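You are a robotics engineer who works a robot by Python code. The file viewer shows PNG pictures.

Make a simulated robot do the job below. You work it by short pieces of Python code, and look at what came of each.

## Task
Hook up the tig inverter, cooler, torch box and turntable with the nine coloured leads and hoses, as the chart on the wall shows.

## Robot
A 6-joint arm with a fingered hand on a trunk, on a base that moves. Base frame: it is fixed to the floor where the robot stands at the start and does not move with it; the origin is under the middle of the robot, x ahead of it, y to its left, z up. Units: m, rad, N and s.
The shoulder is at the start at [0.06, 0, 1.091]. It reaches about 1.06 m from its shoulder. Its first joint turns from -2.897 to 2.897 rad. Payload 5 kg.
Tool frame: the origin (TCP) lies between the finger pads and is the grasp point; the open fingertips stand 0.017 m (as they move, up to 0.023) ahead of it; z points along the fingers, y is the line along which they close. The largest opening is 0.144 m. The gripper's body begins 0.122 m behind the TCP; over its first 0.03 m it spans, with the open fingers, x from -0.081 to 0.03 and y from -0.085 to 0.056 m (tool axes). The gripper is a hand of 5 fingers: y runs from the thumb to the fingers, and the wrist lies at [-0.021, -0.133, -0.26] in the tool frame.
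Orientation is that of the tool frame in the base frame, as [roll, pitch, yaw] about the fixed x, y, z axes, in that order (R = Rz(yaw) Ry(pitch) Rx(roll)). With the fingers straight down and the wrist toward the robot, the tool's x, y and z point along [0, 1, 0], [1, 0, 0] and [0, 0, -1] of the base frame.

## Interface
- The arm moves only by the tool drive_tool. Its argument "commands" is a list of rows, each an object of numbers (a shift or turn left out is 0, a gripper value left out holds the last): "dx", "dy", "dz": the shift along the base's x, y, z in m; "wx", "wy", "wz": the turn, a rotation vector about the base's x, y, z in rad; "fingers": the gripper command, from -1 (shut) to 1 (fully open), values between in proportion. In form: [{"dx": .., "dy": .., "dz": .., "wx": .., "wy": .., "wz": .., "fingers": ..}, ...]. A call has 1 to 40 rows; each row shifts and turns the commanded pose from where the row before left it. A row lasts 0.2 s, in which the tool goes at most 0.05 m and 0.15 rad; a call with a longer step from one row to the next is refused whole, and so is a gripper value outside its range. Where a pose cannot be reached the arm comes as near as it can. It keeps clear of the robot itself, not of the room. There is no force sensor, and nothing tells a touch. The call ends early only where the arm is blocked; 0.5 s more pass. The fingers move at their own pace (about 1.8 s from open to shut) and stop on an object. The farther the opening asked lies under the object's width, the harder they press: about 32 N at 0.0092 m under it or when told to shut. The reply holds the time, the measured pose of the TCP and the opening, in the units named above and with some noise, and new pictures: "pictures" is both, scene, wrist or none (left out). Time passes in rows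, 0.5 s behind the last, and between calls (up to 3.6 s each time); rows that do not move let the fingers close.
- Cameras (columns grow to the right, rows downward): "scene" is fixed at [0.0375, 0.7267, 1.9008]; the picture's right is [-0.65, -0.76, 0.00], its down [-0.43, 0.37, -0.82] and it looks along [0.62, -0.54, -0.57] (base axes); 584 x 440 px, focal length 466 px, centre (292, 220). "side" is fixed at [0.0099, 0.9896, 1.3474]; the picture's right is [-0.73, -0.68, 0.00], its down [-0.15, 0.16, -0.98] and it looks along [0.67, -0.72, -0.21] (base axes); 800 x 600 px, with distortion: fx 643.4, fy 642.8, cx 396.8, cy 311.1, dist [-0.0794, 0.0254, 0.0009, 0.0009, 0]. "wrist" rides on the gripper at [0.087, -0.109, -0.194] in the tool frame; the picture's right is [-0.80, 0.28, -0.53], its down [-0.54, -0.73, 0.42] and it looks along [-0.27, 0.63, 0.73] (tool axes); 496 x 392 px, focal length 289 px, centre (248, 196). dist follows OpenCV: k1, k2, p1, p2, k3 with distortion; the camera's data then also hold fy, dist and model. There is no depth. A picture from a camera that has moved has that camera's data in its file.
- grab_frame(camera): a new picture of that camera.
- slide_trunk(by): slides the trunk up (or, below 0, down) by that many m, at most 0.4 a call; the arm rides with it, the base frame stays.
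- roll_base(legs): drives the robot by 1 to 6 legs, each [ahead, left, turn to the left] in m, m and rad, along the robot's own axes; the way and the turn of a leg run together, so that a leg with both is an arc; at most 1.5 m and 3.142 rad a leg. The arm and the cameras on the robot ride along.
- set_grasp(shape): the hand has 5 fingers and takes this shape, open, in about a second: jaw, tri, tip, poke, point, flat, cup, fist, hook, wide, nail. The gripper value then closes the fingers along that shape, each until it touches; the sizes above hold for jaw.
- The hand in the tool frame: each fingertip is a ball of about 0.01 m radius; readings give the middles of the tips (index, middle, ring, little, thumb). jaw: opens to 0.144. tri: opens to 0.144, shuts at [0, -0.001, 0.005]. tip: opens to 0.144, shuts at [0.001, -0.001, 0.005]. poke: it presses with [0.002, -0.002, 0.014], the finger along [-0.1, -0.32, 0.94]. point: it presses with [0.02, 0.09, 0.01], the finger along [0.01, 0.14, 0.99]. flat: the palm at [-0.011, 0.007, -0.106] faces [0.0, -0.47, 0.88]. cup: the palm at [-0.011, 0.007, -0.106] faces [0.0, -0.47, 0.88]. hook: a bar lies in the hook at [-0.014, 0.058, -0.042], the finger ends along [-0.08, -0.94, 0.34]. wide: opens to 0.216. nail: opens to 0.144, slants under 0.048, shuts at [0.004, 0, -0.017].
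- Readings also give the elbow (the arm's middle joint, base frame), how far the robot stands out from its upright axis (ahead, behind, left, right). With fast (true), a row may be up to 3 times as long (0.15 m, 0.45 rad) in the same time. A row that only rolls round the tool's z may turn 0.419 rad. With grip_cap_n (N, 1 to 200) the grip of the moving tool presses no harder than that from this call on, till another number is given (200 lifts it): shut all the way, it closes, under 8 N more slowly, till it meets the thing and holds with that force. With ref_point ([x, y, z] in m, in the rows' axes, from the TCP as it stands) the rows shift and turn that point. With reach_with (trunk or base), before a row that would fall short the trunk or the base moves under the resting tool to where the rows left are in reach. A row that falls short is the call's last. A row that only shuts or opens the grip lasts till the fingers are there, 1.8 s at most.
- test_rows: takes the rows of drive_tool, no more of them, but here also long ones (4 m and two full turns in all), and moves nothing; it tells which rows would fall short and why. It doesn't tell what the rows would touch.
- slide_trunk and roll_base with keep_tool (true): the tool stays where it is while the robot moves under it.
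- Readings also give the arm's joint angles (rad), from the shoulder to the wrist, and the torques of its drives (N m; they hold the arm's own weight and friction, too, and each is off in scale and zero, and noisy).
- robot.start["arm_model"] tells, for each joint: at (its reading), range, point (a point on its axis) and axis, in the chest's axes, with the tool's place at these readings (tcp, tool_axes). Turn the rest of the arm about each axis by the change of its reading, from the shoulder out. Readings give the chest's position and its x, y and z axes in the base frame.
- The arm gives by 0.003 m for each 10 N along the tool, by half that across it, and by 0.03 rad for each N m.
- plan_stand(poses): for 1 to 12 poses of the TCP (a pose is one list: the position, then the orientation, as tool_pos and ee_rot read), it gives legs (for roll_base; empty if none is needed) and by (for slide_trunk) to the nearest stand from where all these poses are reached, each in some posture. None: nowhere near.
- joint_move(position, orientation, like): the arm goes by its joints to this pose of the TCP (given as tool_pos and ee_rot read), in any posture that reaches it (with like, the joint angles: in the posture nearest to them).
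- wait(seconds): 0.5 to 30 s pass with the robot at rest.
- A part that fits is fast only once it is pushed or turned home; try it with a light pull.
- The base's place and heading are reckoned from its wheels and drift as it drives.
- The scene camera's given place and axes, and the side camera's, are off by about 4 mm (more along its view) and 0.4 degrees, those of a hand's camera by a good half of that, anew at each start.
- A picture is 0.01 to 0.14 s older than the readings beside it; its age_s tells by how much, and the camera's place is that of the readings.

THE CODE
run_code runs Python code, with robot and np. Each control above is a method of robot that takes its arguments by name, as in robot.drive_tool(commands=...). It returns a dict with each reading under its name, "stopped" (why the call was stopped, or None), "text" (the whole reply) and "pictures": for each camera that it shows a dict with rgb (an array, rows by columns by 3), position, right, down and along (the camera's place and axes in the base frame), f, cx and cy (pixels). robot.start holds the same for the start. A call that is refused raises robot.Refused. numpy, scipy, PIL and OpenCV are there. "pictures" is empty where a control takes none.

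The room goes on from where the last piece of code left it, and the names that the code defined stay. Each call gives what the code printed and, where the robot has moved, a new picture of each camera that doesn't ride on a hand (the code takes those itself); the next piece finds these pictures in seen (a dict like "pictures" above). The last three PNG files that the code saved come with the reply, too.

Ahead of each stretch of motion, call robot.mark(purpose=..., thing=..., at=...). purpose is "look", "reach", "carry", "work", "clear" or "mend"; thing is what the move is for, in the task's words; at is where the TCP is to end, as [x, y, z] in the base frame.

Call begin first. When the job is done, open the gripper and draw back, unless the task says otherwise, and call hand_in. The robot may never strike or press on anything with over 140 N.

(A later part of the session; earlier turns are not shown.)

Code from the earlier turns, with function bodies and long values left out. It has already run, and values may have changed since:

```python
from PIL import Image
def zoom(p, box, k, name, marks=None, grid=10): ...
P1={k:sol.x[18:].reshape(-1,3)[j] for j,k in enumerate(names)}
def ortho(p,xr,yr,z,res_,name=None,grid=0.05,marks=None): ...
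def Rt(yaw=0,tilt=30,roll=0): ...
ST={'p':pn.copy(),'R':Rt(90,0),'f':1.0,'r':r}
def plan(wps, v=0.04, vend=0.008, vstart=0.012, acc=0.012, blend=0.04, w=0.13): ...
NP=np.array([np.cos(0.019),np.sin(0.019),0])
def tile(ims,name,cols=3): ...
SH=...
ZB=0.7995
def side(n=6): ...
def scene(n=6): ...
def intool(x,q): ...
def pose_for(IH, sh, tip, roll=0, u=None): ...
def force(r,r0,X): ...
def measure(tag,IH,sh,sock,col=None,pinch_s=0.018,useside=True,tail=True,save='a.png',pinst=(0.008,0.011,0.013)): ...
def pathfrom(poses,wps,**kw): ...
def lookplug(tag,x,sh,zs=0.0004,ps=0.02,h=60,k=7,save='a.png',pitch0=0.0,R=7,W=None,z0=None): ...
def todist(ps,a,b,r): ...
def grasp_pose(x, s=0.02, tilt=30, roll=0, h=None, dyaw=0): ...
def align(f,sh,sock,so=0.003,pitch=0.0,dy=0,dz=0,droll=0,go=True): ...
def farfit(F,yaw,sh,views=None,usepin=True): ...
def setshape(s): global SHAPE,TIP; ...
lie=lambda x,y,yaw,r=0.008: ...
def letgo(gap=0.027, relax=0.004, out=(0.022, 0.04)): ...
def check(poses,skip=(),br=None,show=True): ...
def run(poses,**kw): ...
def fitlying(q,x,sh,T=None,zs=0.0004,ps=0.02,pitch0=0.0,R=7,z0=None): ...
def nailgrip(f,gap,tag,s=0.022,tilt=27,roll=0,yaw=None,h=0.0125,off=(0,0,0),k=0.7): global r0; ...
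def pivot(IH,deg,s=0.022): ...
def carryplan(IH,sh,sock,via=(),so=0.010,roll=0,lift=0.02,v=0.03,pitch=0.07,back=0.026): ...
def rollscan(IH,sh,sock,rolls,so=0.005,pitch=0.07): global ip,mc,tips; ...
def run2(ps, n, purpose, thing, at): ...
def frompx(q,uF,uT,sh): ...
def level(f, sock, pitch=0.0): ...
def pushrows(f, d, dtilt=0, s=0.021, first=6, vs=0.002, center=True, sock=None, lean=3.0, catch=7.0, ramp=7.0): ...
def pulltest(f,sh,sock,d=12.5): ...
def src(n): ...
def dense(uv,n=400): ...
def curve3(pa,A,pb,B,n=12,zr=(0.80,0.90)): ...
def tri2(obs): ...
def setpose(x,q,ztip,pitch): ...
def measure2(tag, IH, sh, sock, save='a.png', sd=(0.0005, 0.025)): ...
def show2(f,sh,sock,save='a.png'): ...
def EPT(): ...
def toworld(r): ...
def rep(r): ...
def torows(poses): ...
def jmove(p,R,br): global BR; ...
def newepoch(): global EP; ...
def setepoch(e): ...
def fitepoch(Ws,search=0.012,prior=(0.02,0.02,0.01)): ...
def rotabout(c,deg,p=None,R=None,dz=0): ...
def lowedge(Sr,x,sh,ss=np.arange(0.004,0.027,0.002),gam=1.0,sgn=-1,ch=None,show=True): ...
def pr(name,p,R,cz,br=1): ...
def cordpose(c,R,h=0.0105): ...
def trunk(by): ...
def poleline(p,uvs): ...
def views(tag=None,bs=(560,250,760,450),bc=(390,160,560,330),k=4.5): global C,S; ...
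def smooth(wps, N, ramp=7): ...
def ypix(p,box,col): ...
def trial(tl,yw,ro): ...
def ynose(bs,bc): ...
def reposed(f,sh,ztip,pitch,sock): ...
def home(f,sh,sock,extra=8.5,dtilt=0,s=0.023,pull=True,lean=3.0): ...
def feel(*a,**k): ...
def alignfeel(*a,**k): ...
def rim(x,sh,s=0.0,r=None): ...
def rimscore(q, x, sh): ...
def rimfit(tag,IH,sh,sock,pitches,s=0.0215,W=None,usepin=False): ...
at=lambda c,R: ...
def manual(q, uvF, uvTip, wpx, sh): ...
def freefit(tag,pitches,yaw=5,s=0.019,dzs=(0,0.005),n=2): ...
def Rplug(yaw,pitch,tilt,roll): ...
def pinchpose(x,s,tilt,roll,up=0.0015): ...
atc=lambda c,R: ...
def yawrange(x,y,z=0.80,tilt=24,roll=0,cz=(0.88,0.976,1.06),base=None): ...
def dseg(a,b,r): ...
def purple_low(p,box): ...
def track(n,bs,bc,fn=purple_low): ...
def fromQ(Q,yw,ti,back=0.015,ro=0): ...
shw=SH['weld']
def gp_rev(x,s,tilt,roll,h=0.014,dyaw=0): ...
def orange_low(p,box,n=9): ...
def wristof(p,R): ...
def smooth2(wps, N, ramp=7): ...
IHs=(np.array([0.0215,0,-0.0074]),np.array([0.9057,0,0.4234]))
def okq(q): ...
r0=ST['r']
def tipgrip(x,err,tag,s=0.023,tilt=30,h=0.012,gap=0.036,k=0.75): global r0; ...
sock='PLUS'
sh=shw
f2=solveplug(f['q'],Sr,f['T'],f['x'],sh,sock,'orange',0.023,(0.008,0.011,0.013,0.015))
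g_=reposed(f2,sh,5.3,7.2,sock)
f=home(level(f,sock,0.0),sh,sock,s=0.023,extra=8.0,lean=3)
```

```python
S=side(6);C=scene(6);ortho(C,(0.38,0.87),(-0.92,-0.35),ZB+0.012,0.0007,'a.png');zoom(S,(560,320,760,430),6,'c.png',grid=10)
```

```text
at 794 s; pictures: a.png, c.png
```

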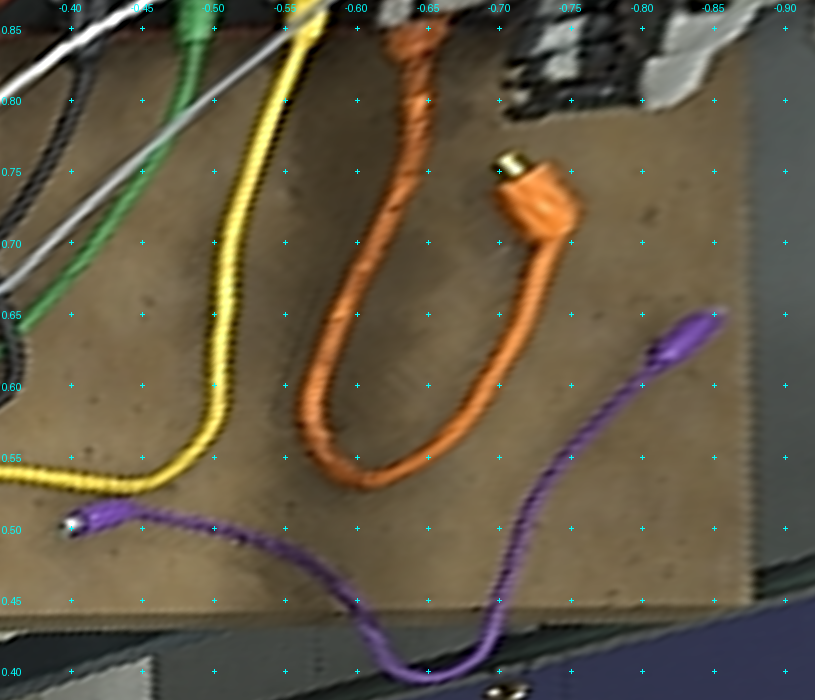

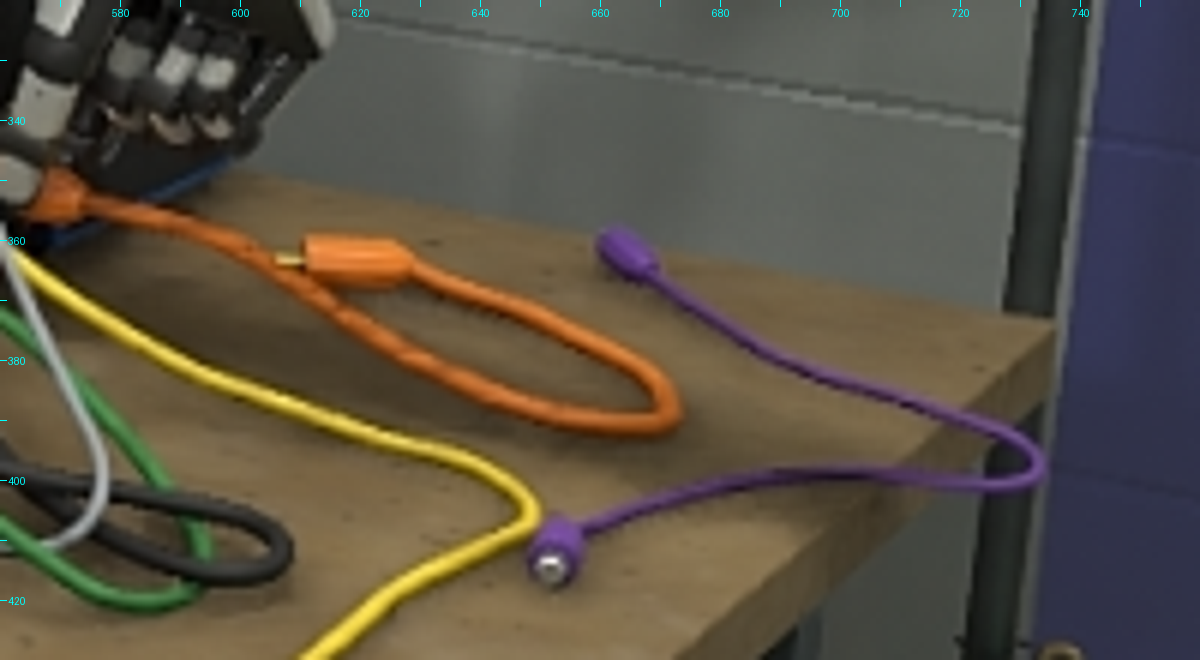

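```python
fb=farfit((0.745,-0.71),42,shw);tile(fb['ims'],'b.png',2);xb=fb['x'].copy()
for ti in(30,26,22,18):
    for ro in(0,4):
        g,R=grasp_pose(xb,s=0.023,tilt=ti,roll=ro,h=0.0135);pr('oB',g,R,(0.88,0.947))
```

```text
[ 0.7437 -0.7097  0.8114  0.7125  0.0001] yaw 40.8 [0.34, 0.15]
oB       [ 0.72 -0.73  0.82] [40.8 30.  -0. ] el 1.82 J4  0.63 J5 0.38 J6 -0.24   | el 1.87 J4  1.07 J5 0.27 J6 -0.64  
oB       [ 0.72 -0.73  0.82] [40.8 30.   4. ] el 1.76 J4  0.49 J5 0.48 J6 -0.13   | el 1.81 J4  0.79 J5 0.35 J6 -0.38  
oB       [ 0.72 -0.73  0.82] [40.8 26.   0. ] el 1.79 J4  0.36 J5 0.39 J6 -0.01   | el 1.85 J4  0.70 J5 0.24 J6 -0.28  
oB       [ 0.72 -0.73  0.82] [40.8 26.   4. ] el 1.73 J4  0.29 J5 0.50 J6  0.03   | el 1.79 J4  0.51 J5 0.35 J6 -0.13  
oB       [ 0.72 -0.73  0.82] [40.8 22.   0. ] el 1.76 J4  0.12 J5 0.41 J6  0.19   | el 1.82 J4  0.30 J5 0.25 J6  0.09  
oB       [ 0.72 -0.73  0.82] [40.8 22.   4. ] el 1.69 J4  0.10 J5 0.53 J6  0.17   | el 1.76 J4  0.24 J5 0.37 J6  0.11  
oB       [ 0.72 -0.73  0.82] [40.8 18.  -0. ] el 1.73 J4 -0.10 J5 0.46 J6  0.35   | el 1.80 J4 -0.04 J5 0.29 J6  0.38  
oB       [ 0.73 -0.73  0.82] [40.8 18.   4. ] el 1.66 J4 -0.07 J5 0.58 J6  0.28   | el 1.73 J4 -0.00 J5 0.41 J6  0.29
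at 794 s; pictures: b.png
```

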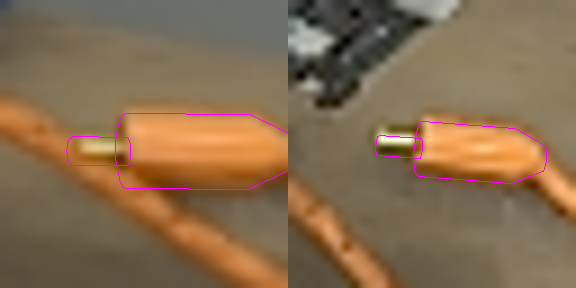

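```python
g,R=grasp_pose(xb,s=0.022,tilt=27,roll=3,h=0.0145);gap=0.036
ps,w1_,w2_=letgo(gap=0.034,out=(0.022,0.045))
back=-R[:,0]*[1,1,0];back/=np.linalg.norm(back)
ps=pathfrom(ps,[w1_,w2_,(np.array([0.745,-0.67,0.915]),Rt(22,24,9),gap),(g+back*0.006+[0,0,0.06],R,gap),(g+back*0.001+[0,0,0.029],R,gap,0.012)],v=0.03,vstart=0.006,vend=0.005,w=0.11)
b_,qs=check(ps[2:],skip=('bench',));print(len(ps),todist(ps[5:],P1['PLUS'],P1['PLUS']-NP*0.1,0.012))
assert b_[0]>0.008
robot.mark(purpose='clear',thing='orange lead plug in INVERTER PLUS',at=[round(float(v),3) for v in ps[4][0]])
r=run2(ps,5,'reach','other plug of the orange lead',g)
f=lookplug('oB_h',xb,shw,h=60,k=7)
Image.fromarray(f['W']['rgb']).resize((992,784),Image.BICUBIC).save('b.png')
```

```text
rows 13 clear (0.0146, 'inv', 0, 0) J4 -0.89..0.49 J5 0.38..1.01 J6 -0.11..1.64 elbow 1.46..1.79 maxstep 0.36
15 0.0255
t 796.1 pos [0.7949, -0.5902, 0.8936] err mm [-1.2 -0.5  0.6] rot err [-0.001  0.003 -0.001] gap 0.034 stopped None
t 799.0 pos [0.725, -0.7264, 0.8472] err mm [0.6 0.3 1.7] rot err [-0.     0.002 -0.003] gap 0.0349 stopped None
reg ['EARTH', 'TPURGE', 'START'] ex [ 0.7 -0.2 -0.4  1.7 -0.8  0.8] px 0.19
plug [ 0.7461 -0.7124  0.8114  0.6169 -0.0236] yaw 35.3 moved [ 2.4 -2.7 -0.1] [0.22] arm err [1.9 0.4 1.2]
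at 799 s; pictures: scene, side, a.png, b.png
```

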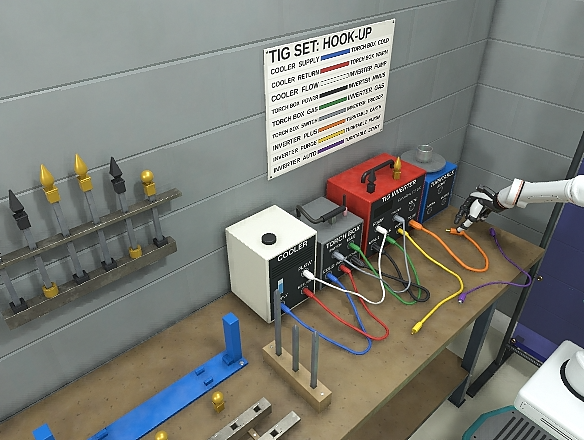

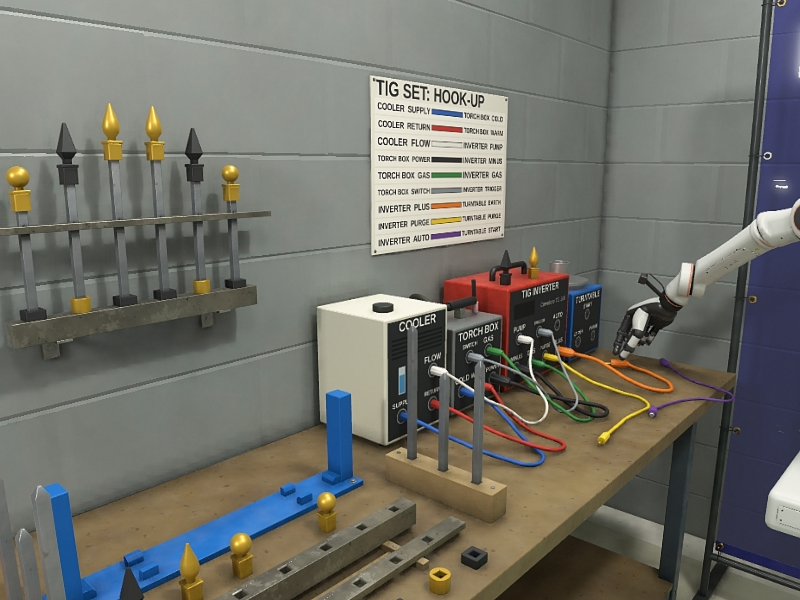

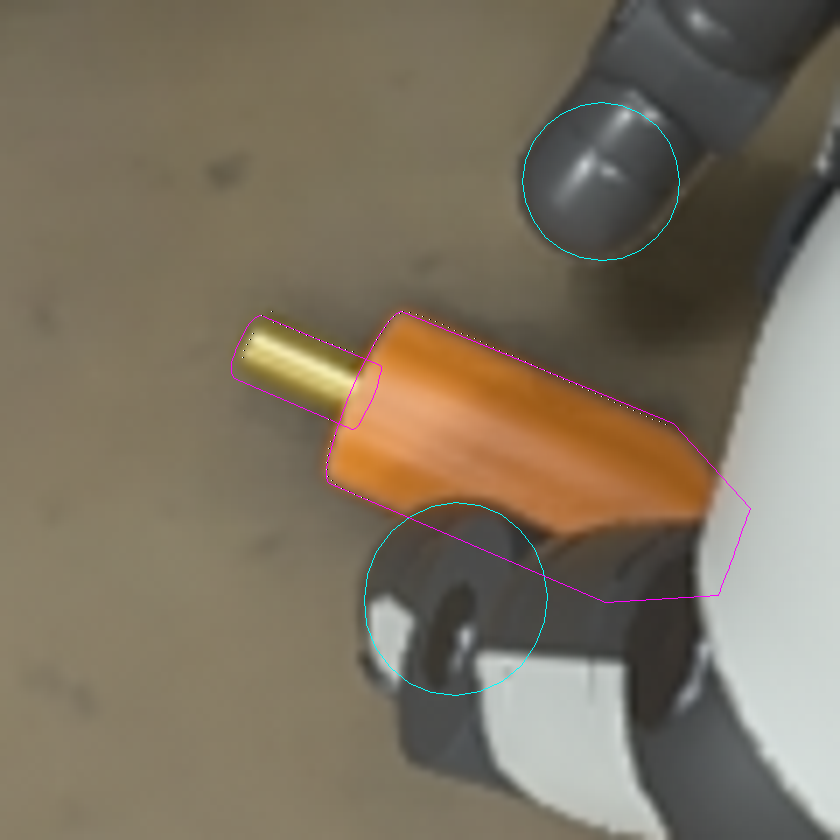

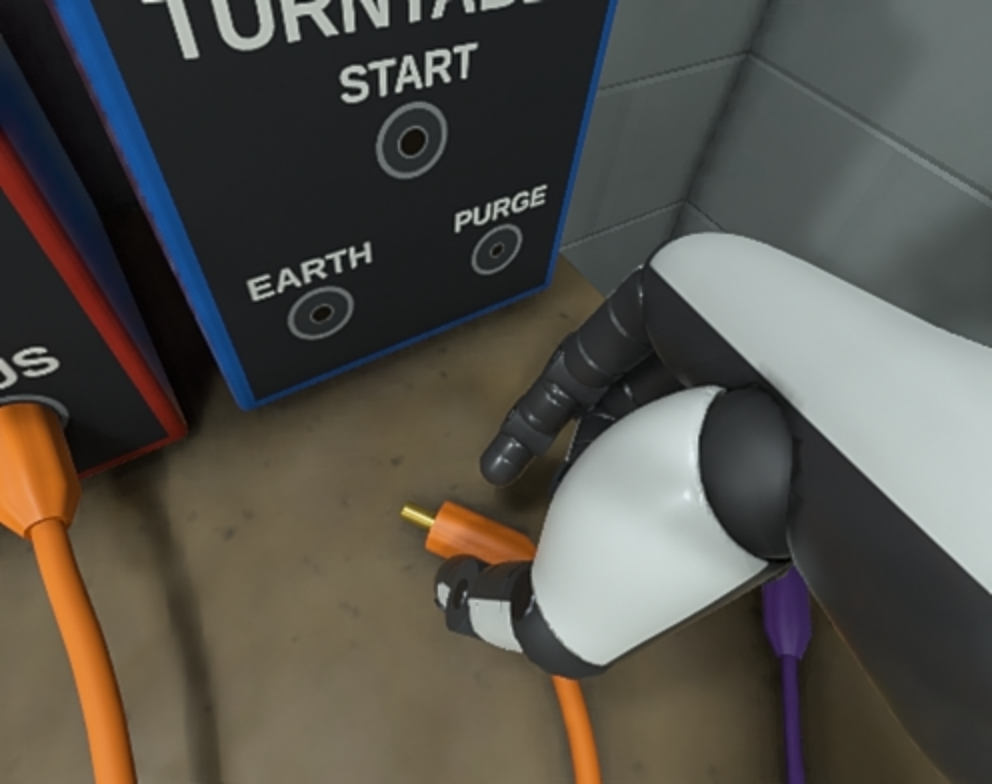

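```python
def tipgrip(x,err,tag,s=0.023,tilt=30,h=0.012,gap=0.036,k=0.75,roll=0):
    global r0
    g,R=grasp_pose(x,s=s,tilt=tilt,roll=roll,h=h);g=g-err*k
    ps=plan([(g+[0,0,0.018],R,gap,0.012),(g+[0,0,0.008],R,gap,0.009),(g,R,0.033,0.005)],v=0.012,vstart=0.006,vend=0.003,blend=0.008,w=0.06)
    check(ps,skip=('bench',));r0=ST['r'];r=run(ps+[(g,R,-1.0)],grip_cap_n=8)
    print(np.array(r['fingertips'])[[0,4]].tolist(),'force',force(r,r0,g)[0])
    fg=lookplug(tag,x,shw,h=50,k=8,zs=0.0007,ps=0.015,R=4);fg['IH']=intool(fg['x'],fg['q']);print('tips over bench',(fg['T'][:,2]-ZB)*1e3,fg['IH']);return fg
xb=f['x'].copy();xb[4]=0
fg=tipgrip(xb,f['err'],'oB_g',s=0.023,tilt=27,h=0.013,roll=2)
```

```text
rows 5 clear (0.0982, 'turn', 0, 0) J4 0.36..0.45 J5 0.22..0.32 J6 0.00..0.16 elbow 1.82..1.86 maxstep 0.15
t 801.8 pos [0.7243, -0.7283, 0.8185] err mm [ 0.5 -0.5  4. ] rot err [-0.004 -0.005  0.003] gap 0.0213 stopped None
[[0.0007, 0.0177, 0.0053], [0.0002, -0.0214, 0.0038]] force [-0.2  0.1  5.4]
reg ['EARTH', 'TPURGE', 'START'] ex [ 0.8 -0.4  0.4  2.7 -2.1  0.5] px 0.2
plug [ 0.7455 -0.7126  0.8107  0.6367 -0.0274] yaw 36.5 moved [-0.6 -0.1 -0.6] [0.15] arm err [ 2.5 -0.3  2.8]
tips over bench [12.9204 15.1383] (array([ 0.0189, -0.0013,  0.0172]), array([ 0.8759, -0.0171,  0.4823]))
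at 802 s; pictures: scene, side, a.png
```

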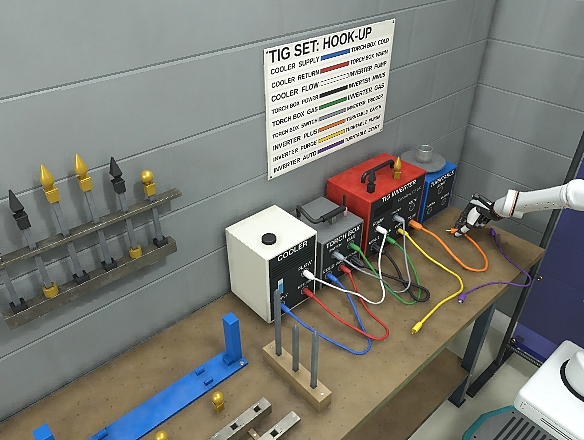

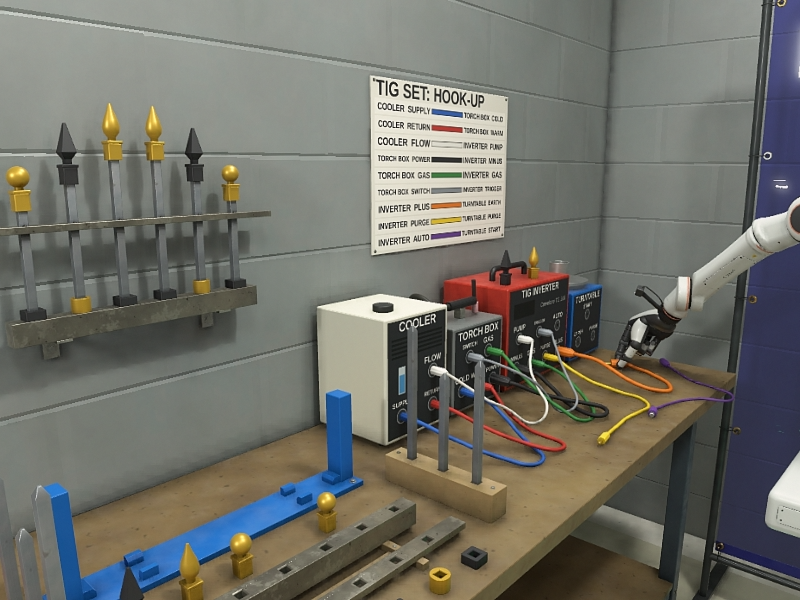

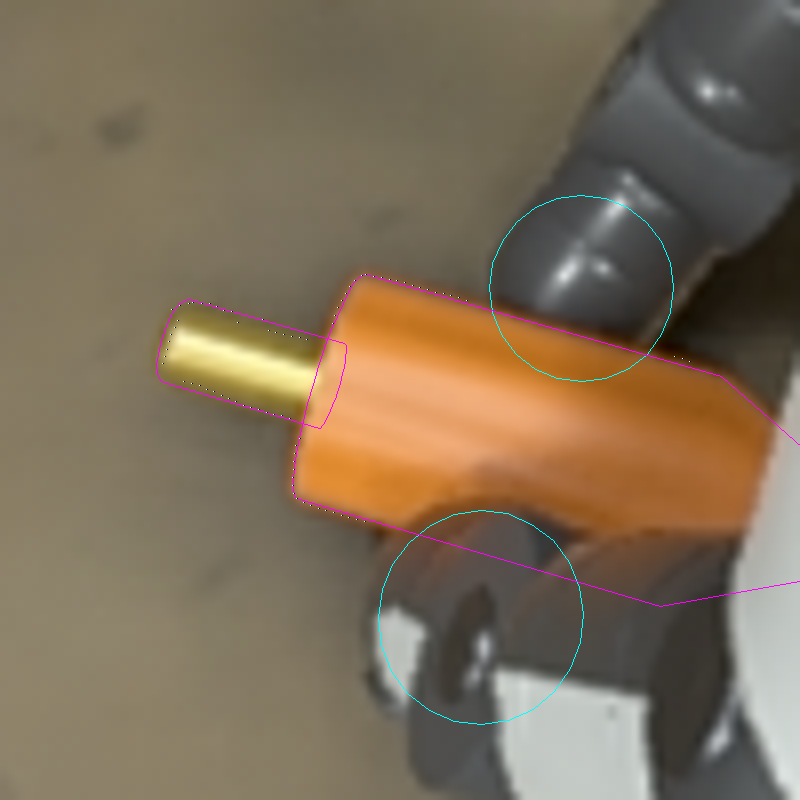

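```python
sock='EARTH';IH=pivot(fg['IH'],5,0.023)
rollscan(IH,sh,sock,(10,),so=0.010,pitch=0.02)
ps=carryplan(IH,sh,sock,via=[((0.745,-0.72,0.86),Rt(20,27,10))],so=0.010,roll=10,pitch=0.03,v=0.018,back=0.022,lift=0.018)
robot.mark(purpose='carry',thing='orange lead plug to TURNTABLE EARTH',at=[round(float(v),3) for v in ps[-1][0]])
r=run(ps,grip_cap_n=200)
f=measure('oB_m1',IH,sh,sock,col='orange',pinch_s=0.023,pinst=(0.010,0.012,0.014))
```

```text
10 [ 0.  24.8 10. ] side [14.6  9.3  2.2 -3.4 22.5 29. ] scene [8.1 2.6]
rows 1 clear (0.0112, 'turn', 0, 0) J4 -0.78..-0.78 J5 0.91..0.91 J6 1.54..1.54 elbow 1.34..1.34 maxstep 0.00
end [ 0.7967 -0.7094  0.8634] [ 0.1 25.4 10. ]
rows 10 clear (0.0112, 'turn', 0, 9) J4 -0.78..0.07 J5 0.31..0.89 J6 0.50..1.60 elbow 1.35..1.81 maxstep 0.31
t 804.4 pos [0.7962, -0.7091, 0.8633] err mm [-0.5  0.3 -0.1] rot err [-0.006  0.004  0.003] gap 0.0164 stopped None
reg ['START'] ex [ 0.7  0.   0.2 -0.  -0.3  0.2] px 0.01
photo reg n 5154 ex [ 0.5  0.3  0.8  1.  -0.   0.8] corr 0.966
wrist only [-7.3 -0.8 -3.3] [-2.2 -2.8] [0.06] 75.5
with side  [-6.6 -0.7 -2.6] [-1.1  1. ] [0.09] 74.8 [-0.26, 0.15, 0.06, -0.09, -1.43]
tool tilt 25.0 fingers [[0.0015, 0.0174, 0.0053], [0.0014, -0.0203, 0.0039]] arm err [ 1.6  0.9 -0.1]
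at 804 s; pictures: scene, side, a.png
```

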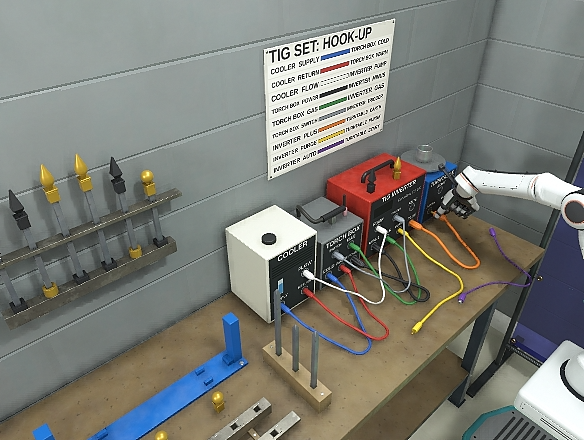

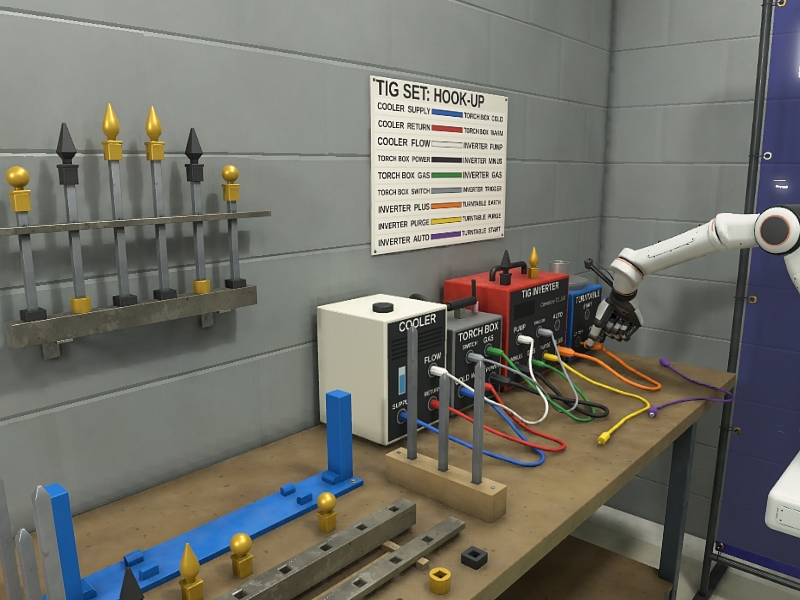

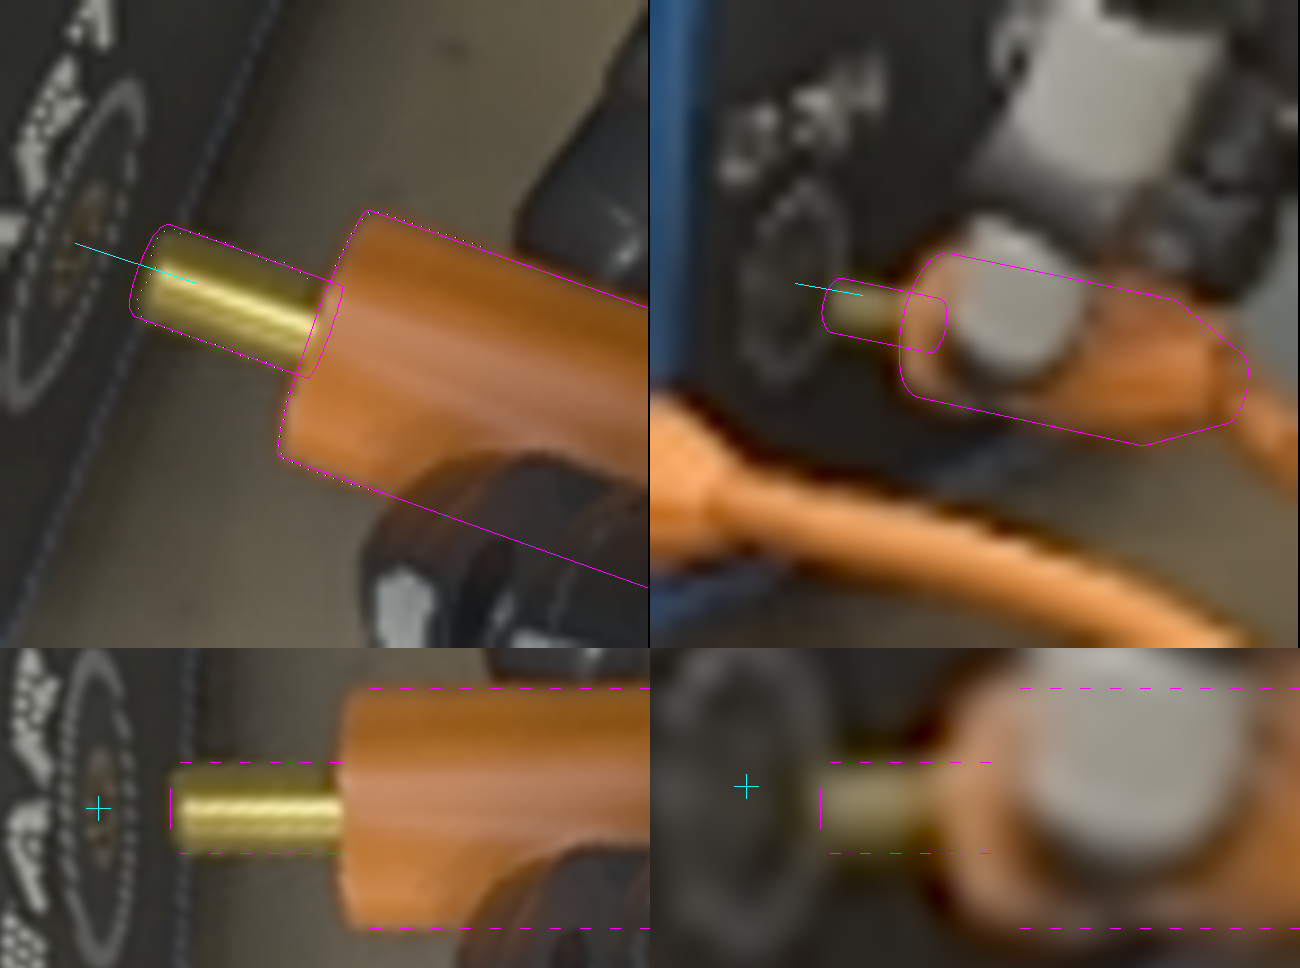

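```python
robot.mark(purpose='work',thing='push orange lead plug into TURNTABLE EARTH',at=[round(float(v),3) for v in ST['p']+NP*0.025])
f=feel(f,sh,sock,dy=0.7,dz=2.7,depth=4.2)
```

```text
t 806.3 pos [0.8079, -0.7086, 0.8665] err mm [ 0.4 -0.   0.4] rot err [-0.006  0.004  0.003] gap 0.0159 stopped None
photo reg n 3722 ex [ 0.8  0.2  0.   0.2 -0.   0.4] corr 0.950
face-socket [-14.9   0.6   1. ] tip [3.1 0.4 0.8] face if no slip [-14.3   0.4   0.5] [-0.6 -0.4] [0.09]
fingers [[0.0009, 0.0186, 0.0054], [0.002, -0.0193, 0.0049]] arm err [1.1 0.9 0.7] force [ 0.5 -0.2 -0.5]
at 806 s; pictures: scene, side, a.png
```

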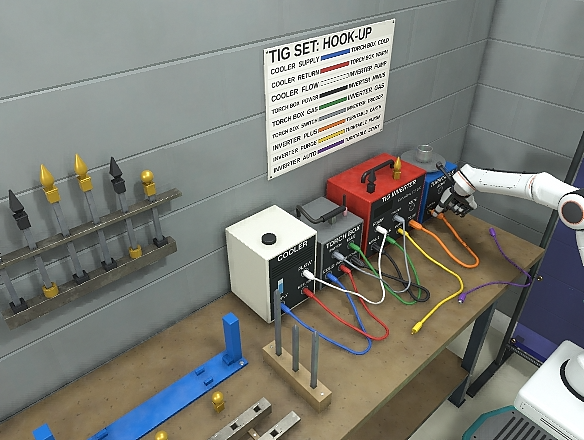

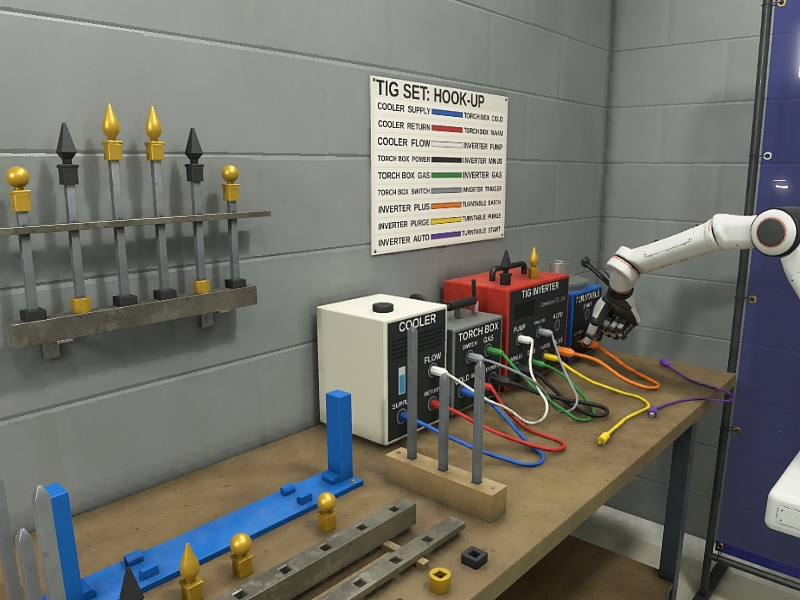

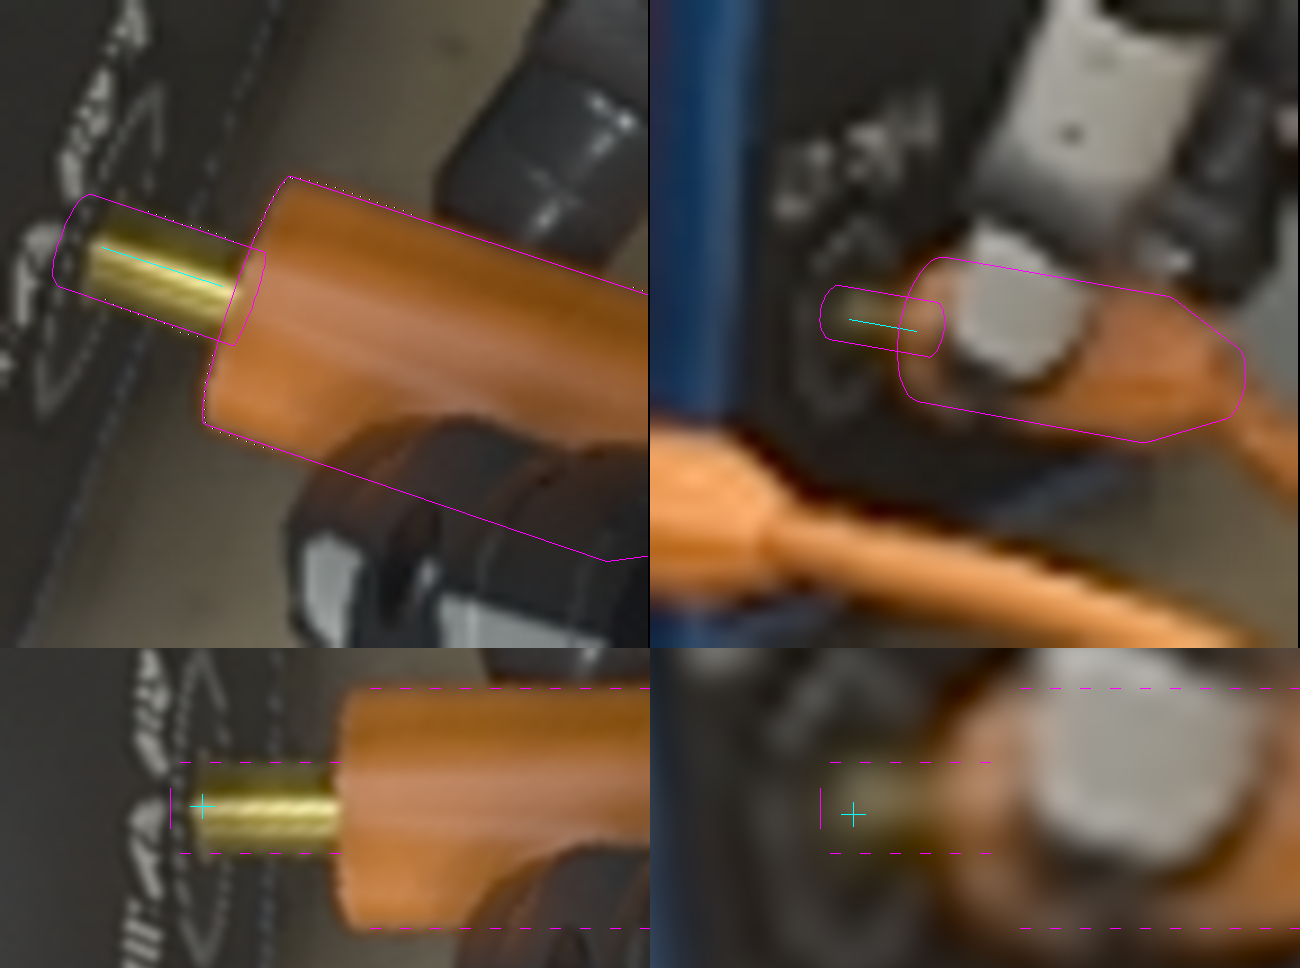

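```python
f=home(level(f,sock,0.0),sh,sock,s=0.023,extra=8.0,lean=3)
```

```text
push [22.8  2.5  1. ] standing lag 0.5
t 808.8 pos [0.8233, -0.7074, 0.8673] err mm [-7.  -1.7  0.2] rot err [-0.003  0.012 -0.008] gap 0.0156 stopped None
photo reg n 1563 ex [ 0.9  0.  -0.7  0.9 -1.1  0.3] corr 0.891
face-socket [1.1 0.  0.7] tip [19.1 -0.2  0.7] face if no slip [ 1.7 -0.2  0.7] [-0.8  0. ] [0.07]
fingers [[0.0009, 0.0186, 0.0054], [-0.001, -0.0186, 0.003]] arm err [-5.2 -2.   0.6] force [-14.5  -4.8  -2.2]
t 809.8 pos [0.8213, -0.7089, 0.8663] err mm [ 1.6 -0.1  0.2] rot err [-0.007  0.005 -0.001] gap 0.0156 stopped None
photo reg n 2058 ex [ 1.6  0.1 -0.4  0.4  0.7  0.9] corr 0.878
face-socket [ 0.2 -0.6 -1. ] tip [18.2 -0.5 -1.3] face if no slip [-0.7 -0.5 -1. ] [ 0.2 -0.9] [0.08]
fingers [[0.0017, 0.0179, 0.0066], [0.0006, -0.0197, 0.0028]] arm err [ 3.5  0.3 -0.4] force [ 3.9 -1.4 -1.2]
at 810 s; pictures: scene, side, b.png, a.png
```

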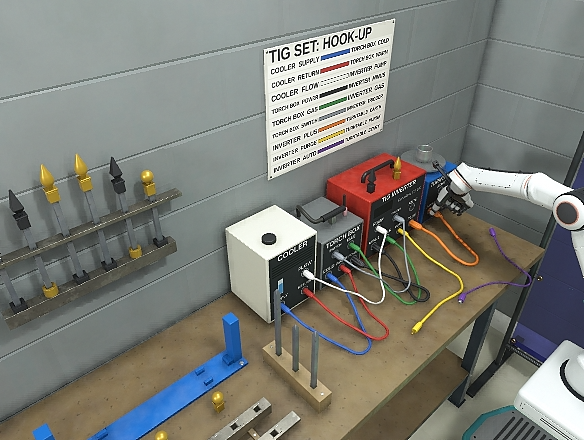

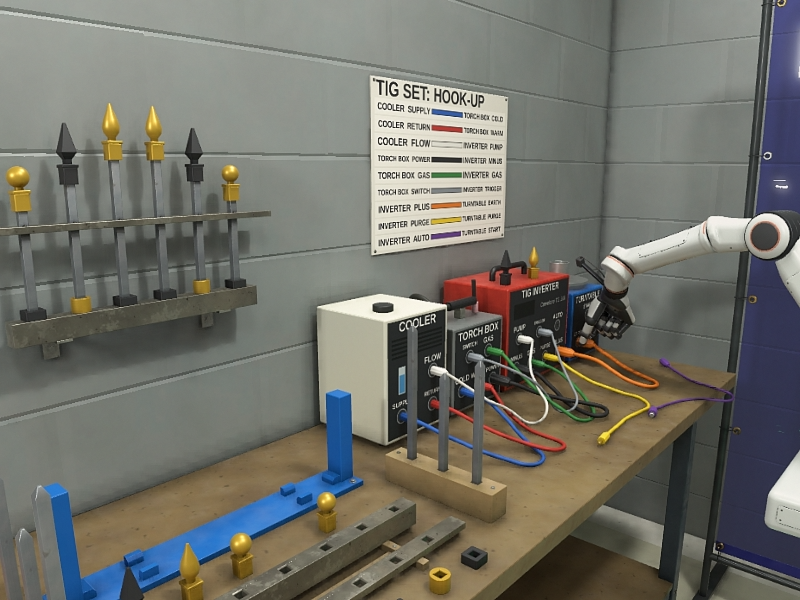

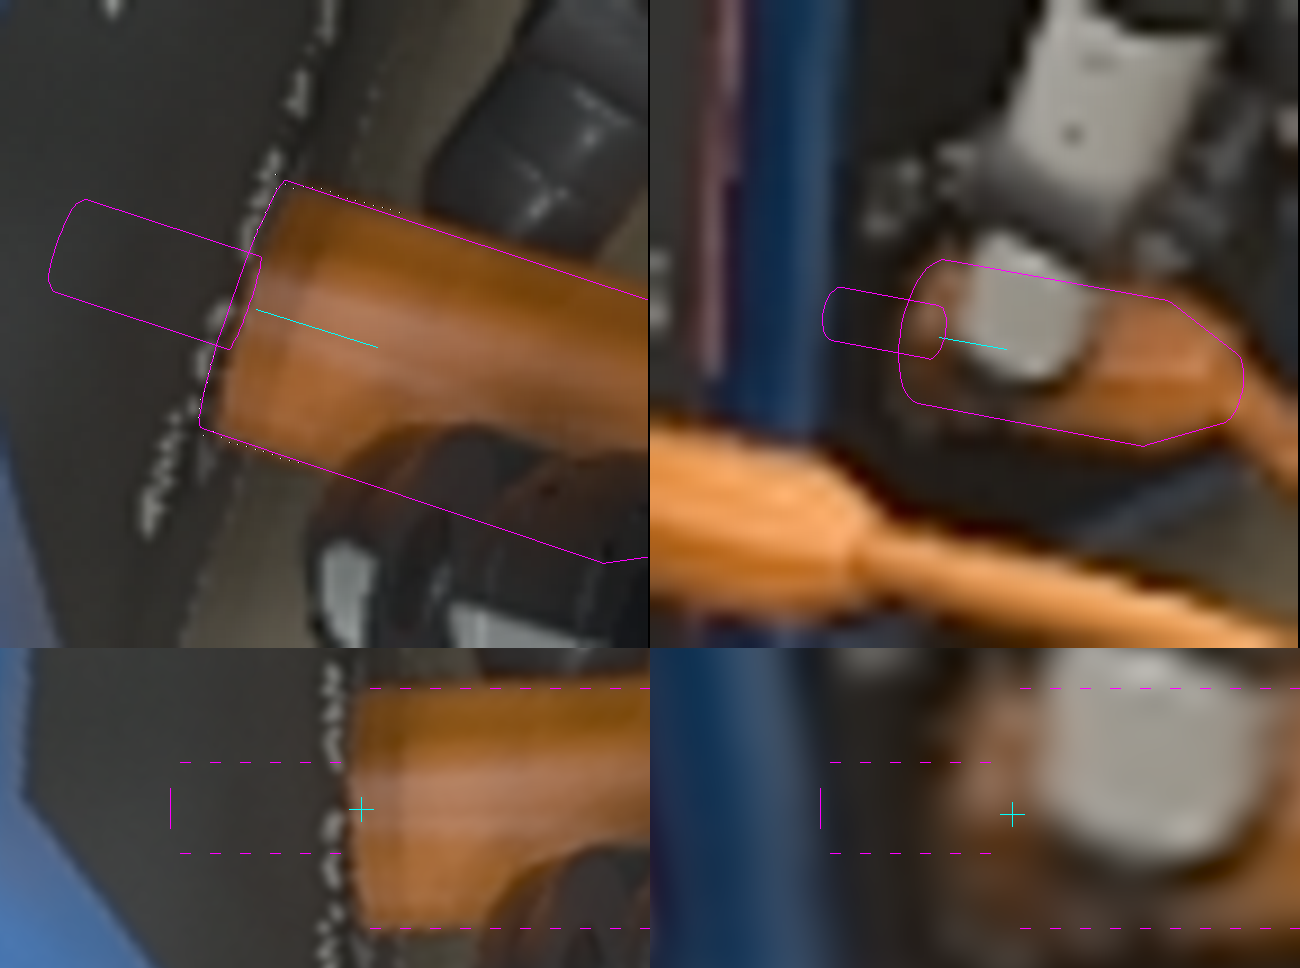

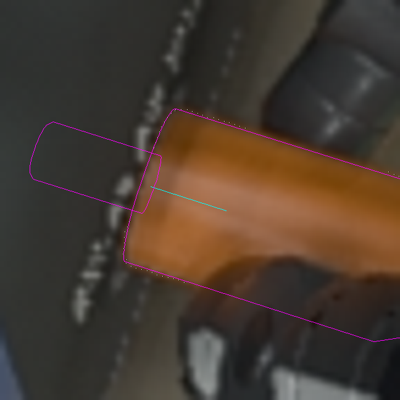

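```python
S=side(8);C=scene(8);shh=SH['hose']
fy=farfit((0.528,-0.19),98,shh);tile(fy['ims'],'b.png',2);xy=fy['x'].copy()
setshape('nail')
for ti in(24,20,16):
    g,R=grasp_pose(xy,s=0.0215,tilt=ti,roll=0,h=0.0105);pr('y1',g,R,(0.88,0.91,0.947))
g,R=grasp_pose(np.r_[0.507,-0.412,ZB+0.0097,np.radians(107),0],s=0.0205,tilt=24,roll=0,h=0.0105);pr('p2',g,R,(0.88,0.91,0.947))
for ro in(0,28):
    pr('tp',*pose_for(IHs,shh,P1['TPURGE']+NP*0.016,roll=ro),(0.88,0.91,0.947));pr('st',*pose_for(IHs,shh,P1['START']+NP*0.016,roll=ro),(0.88,0.91,0.947))
setshape('tip');print(ST['r']['chest position'])
ortho(C,(0.38,0.87),(-0.92,-0.1),ZB+0.006,0.0007,'a.png')
```

```text
[ 0.5263 -0.1913  0.8075  1.7594  0.0006] yaw 100.8 [0.12, 0.16]
y1       [ 0.53 -0.21  0.8 ] [100.8  24.    0. ] el 2.35 J4  0.79 J5 0.41 J6 -0.64   | el 2.39 J4  1.02 J5 0.36 J6 -0.85   | el 2.42 J4  1.38 J5 0.32 J6 -1.21  
y1       [ 0.53 -0.21  0.8 ] [100.8  20.    0. ] el 2.34 J4  0.56 J5 0.38 J6 -0.41   | el 2.37 J4  0.77 J5 0.30 J6 -0.59   | el 2.41 J4  1.19 J5 0.24 J6 -0.99  
y1       [ 0.53 -0.21  0.8 ] [100.8  16.    0. ] el 2.33 J4  0.29 J5 0.36 J6 -0.14   | el 2.36 J4  0.44 J5 0.27 J6 -0.26   | el 2.39 J4  0.82 J5 0.17 J6 -0.59  
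p2       [ 0.51 -0.43  0.8 ] [107.  24.   0.] el 2.31 J4  0.69 J5 1.03 J6 -1.46   | el 2.34 J4  0.77 J5 0.98 J6 -1.53   | el 2.37 J4  0.87 J5 0.92 J6 -1.65  
tp       [ 0.83 -0.81  0.84] [ 0.8 25.1 -0. ] el 1.19 J4 -0.91 J5 0.92 J6  1.46   | el 1.23 J4 -0.93 J5 0.86 J6  1.53   | el 1.28 J4 -0.97 J5 0.80 J6  1.63  
st       [ 0.83 -0.76  0.92] [ 0.8 25.1 -0. ] el 1.14 J4 -0.93 J5 1.10 J6  1.37   | el 1.20 J4 -0.94 J5 1.03 J6  1.44   | el 1.26 J4 -0.96 J5 0.96 J6  1.53  
tp       [ 0.83 -0.8   0.84] [ 0.8 25.1 28. ] el 0.79 J4 -0.37 J5 1.32 J6  0.91   | el 0.86 J4 -0.34 J5 1.23 J6  0.94   | el 0.94 J4 -0.30 J5 1.13 J6  0.98  
st       [ 0.83 -0.75  0.92] [ 0.8 25.1 28. ] el 0.74 J4 -0.45 J5 1.48 J6  0.92   | el 0.85 J4 -0.41 J5 1.37 J6  0.96   | el 0.95 J4 -0.37 J5 1.26 J6  1.01  
[0.0343, -0.4481, 0.948]
at 810 s; pictures: b.png, a.png
```

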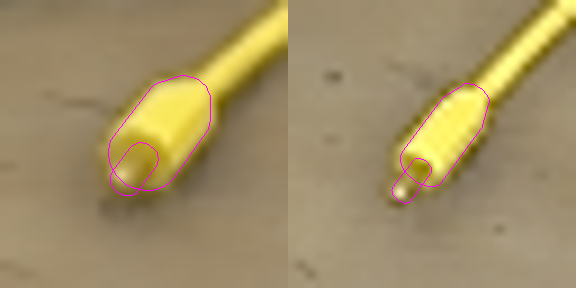

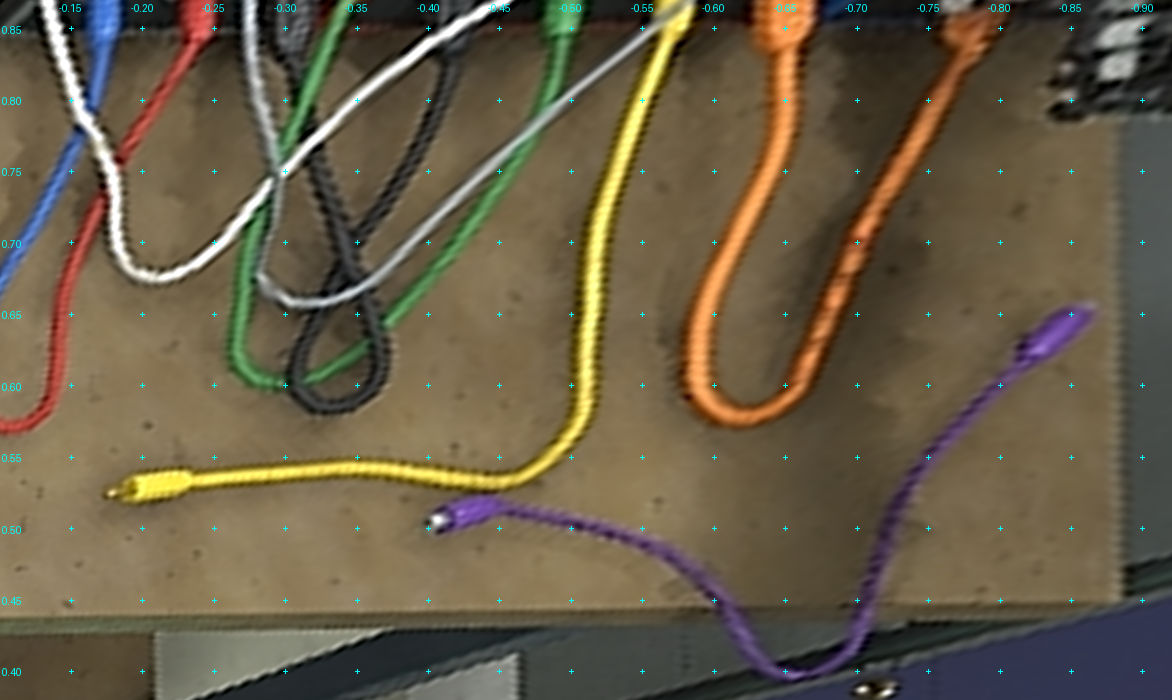

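```python
ps,w1_,w2_=letgo(gap=0.034,out=(0.022,0.045))
psA=pathfrom(ps,[w1_,w2_,(np.array([0.755,-0.69,0.955]),Rt(10,24,10),0.06)],v=0.03,vstart=0.006,vend=0.012)
check(psA[2:]+[(psA[-1][0],psA[-1][1],1.0)])
setshape('nail')
xy[3]=np.radians(100);g,R=grasp_pose(xy,s=0.0215,tilt=24,roll=0,h=0.0105);gap=0.026
back=-R[:,0]*[1,1,0];back/=np.linalg.norm(back)
psB=pathfrom([(psA[-1][0],psA[-1][1],1.0)],[(np.array([0.65,-0.45,1.0]),Rt(50,18,14),0.05),(np.array([0.56,-0.26,0.95]),Rt(92,20,12),gap),(g+back*0.008+[0,0,0.06],Rt(100,24,3),gap),(g+back*0.002+[0,0,0.024],R,gap,0.012)],v=0.045,vstart=0.012,vend=0.005,w=0.14)[1:]
b_,qs=check(psB,skip=('bench',));print(qs[:,[1,3,4,5,6]].round(2)[::2]);setshape('tip')
```

```text
rows 8 clear (0.0207, 'turn', 0, 0) J4 -0.77..-0.61 J5 0.89..0.92 J6 1.20..1.55 elbow 1.38..1.53 maxstep 0.12
rows 19 clear (0.0743, 'turn', 0, 0) J4 -0.59..1.15 J5 0.33..1.04 J6 -0.96..1.15 elbow 1.56..2.40 maxstep 0.20
[[ 0.27  1.56 -0.59  0.91  1.15]
 [ 0.16  1.67 -0.49  0.91  0.96]
 [ 0.05  1.75 -0.39  0.96  0.71]
 [-0.03  1.8  -0.32  1.04  0.5 ]
 [-0.1   1.91 -0.17  0.97  0.28]
 [-0.13  1.99 -0.03  0.92  0.06]
 [-0.14  2.12  0.18  0.76 -0.15]
 [-0.13  2.3   0.58  0.5  -0.46]
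 [-0.1   2.36  0.85  0.4  -0.69]
 [-0.07  2.4   1.15  0.33 -0.96]]
at 810 s; pictures: none, as the robot has not moved
```

```python
robot.mark(purpose='clear',thing='orange lead plug in TURNTABLE EARTH',at=[round(float(v),3) for v in psA[-1][0]])
r=run(psA)
robot.mark(purpose='reach',thing='loose plug of the yellow hose',at=[round(float(v),3) for v in g])
r=robot.set_grasp(shape='nail');setshape('nail');ST['f']=1.0;rep(r)
r=run(psB);sh=shh
f=lookplug('y1_h',xy,sh,h=60,k=7)
Image.fromarray(f['W']['rgb']).resize((992,784),Image.BICUBIC).save('b.png')
```

```text
t 812.9 pos [0.7561, -0.6891, 0.9536] err mm [ 1.1  0.9 -1.4] rot err [-0.002  0.001 -0.003] gap 0.0578 stopped None
t 813.8 pos [0.7549, -0.6892, 0.9557] err mm [-0.1  0.8  0.7] rot err [-0.     0.001 -0.002] gap 0.1302 stopped None
t 818.9 pos [0.5307, -0.2112, 0.8206] err mm [1.9 0.1 0.6] rot err [ 0.001 -0.     0.   ] gap 0.0246 stopped None
reg ['RETURN', 'COLD', 'WARM', 'MINUS'] ex [ 1.3  0.5  0.   1.5 -0.5  1. ] px 0.1
plug [ 0.5266 -0.1904  0.8074  1.7114 -0.0293] yaw 98.1 moved [ 0.3  0.9 -0.1] [0.08] arm err [3.4 0.5 0.2]
at 819 s; pictures: scene, side, a.png, b.png
```

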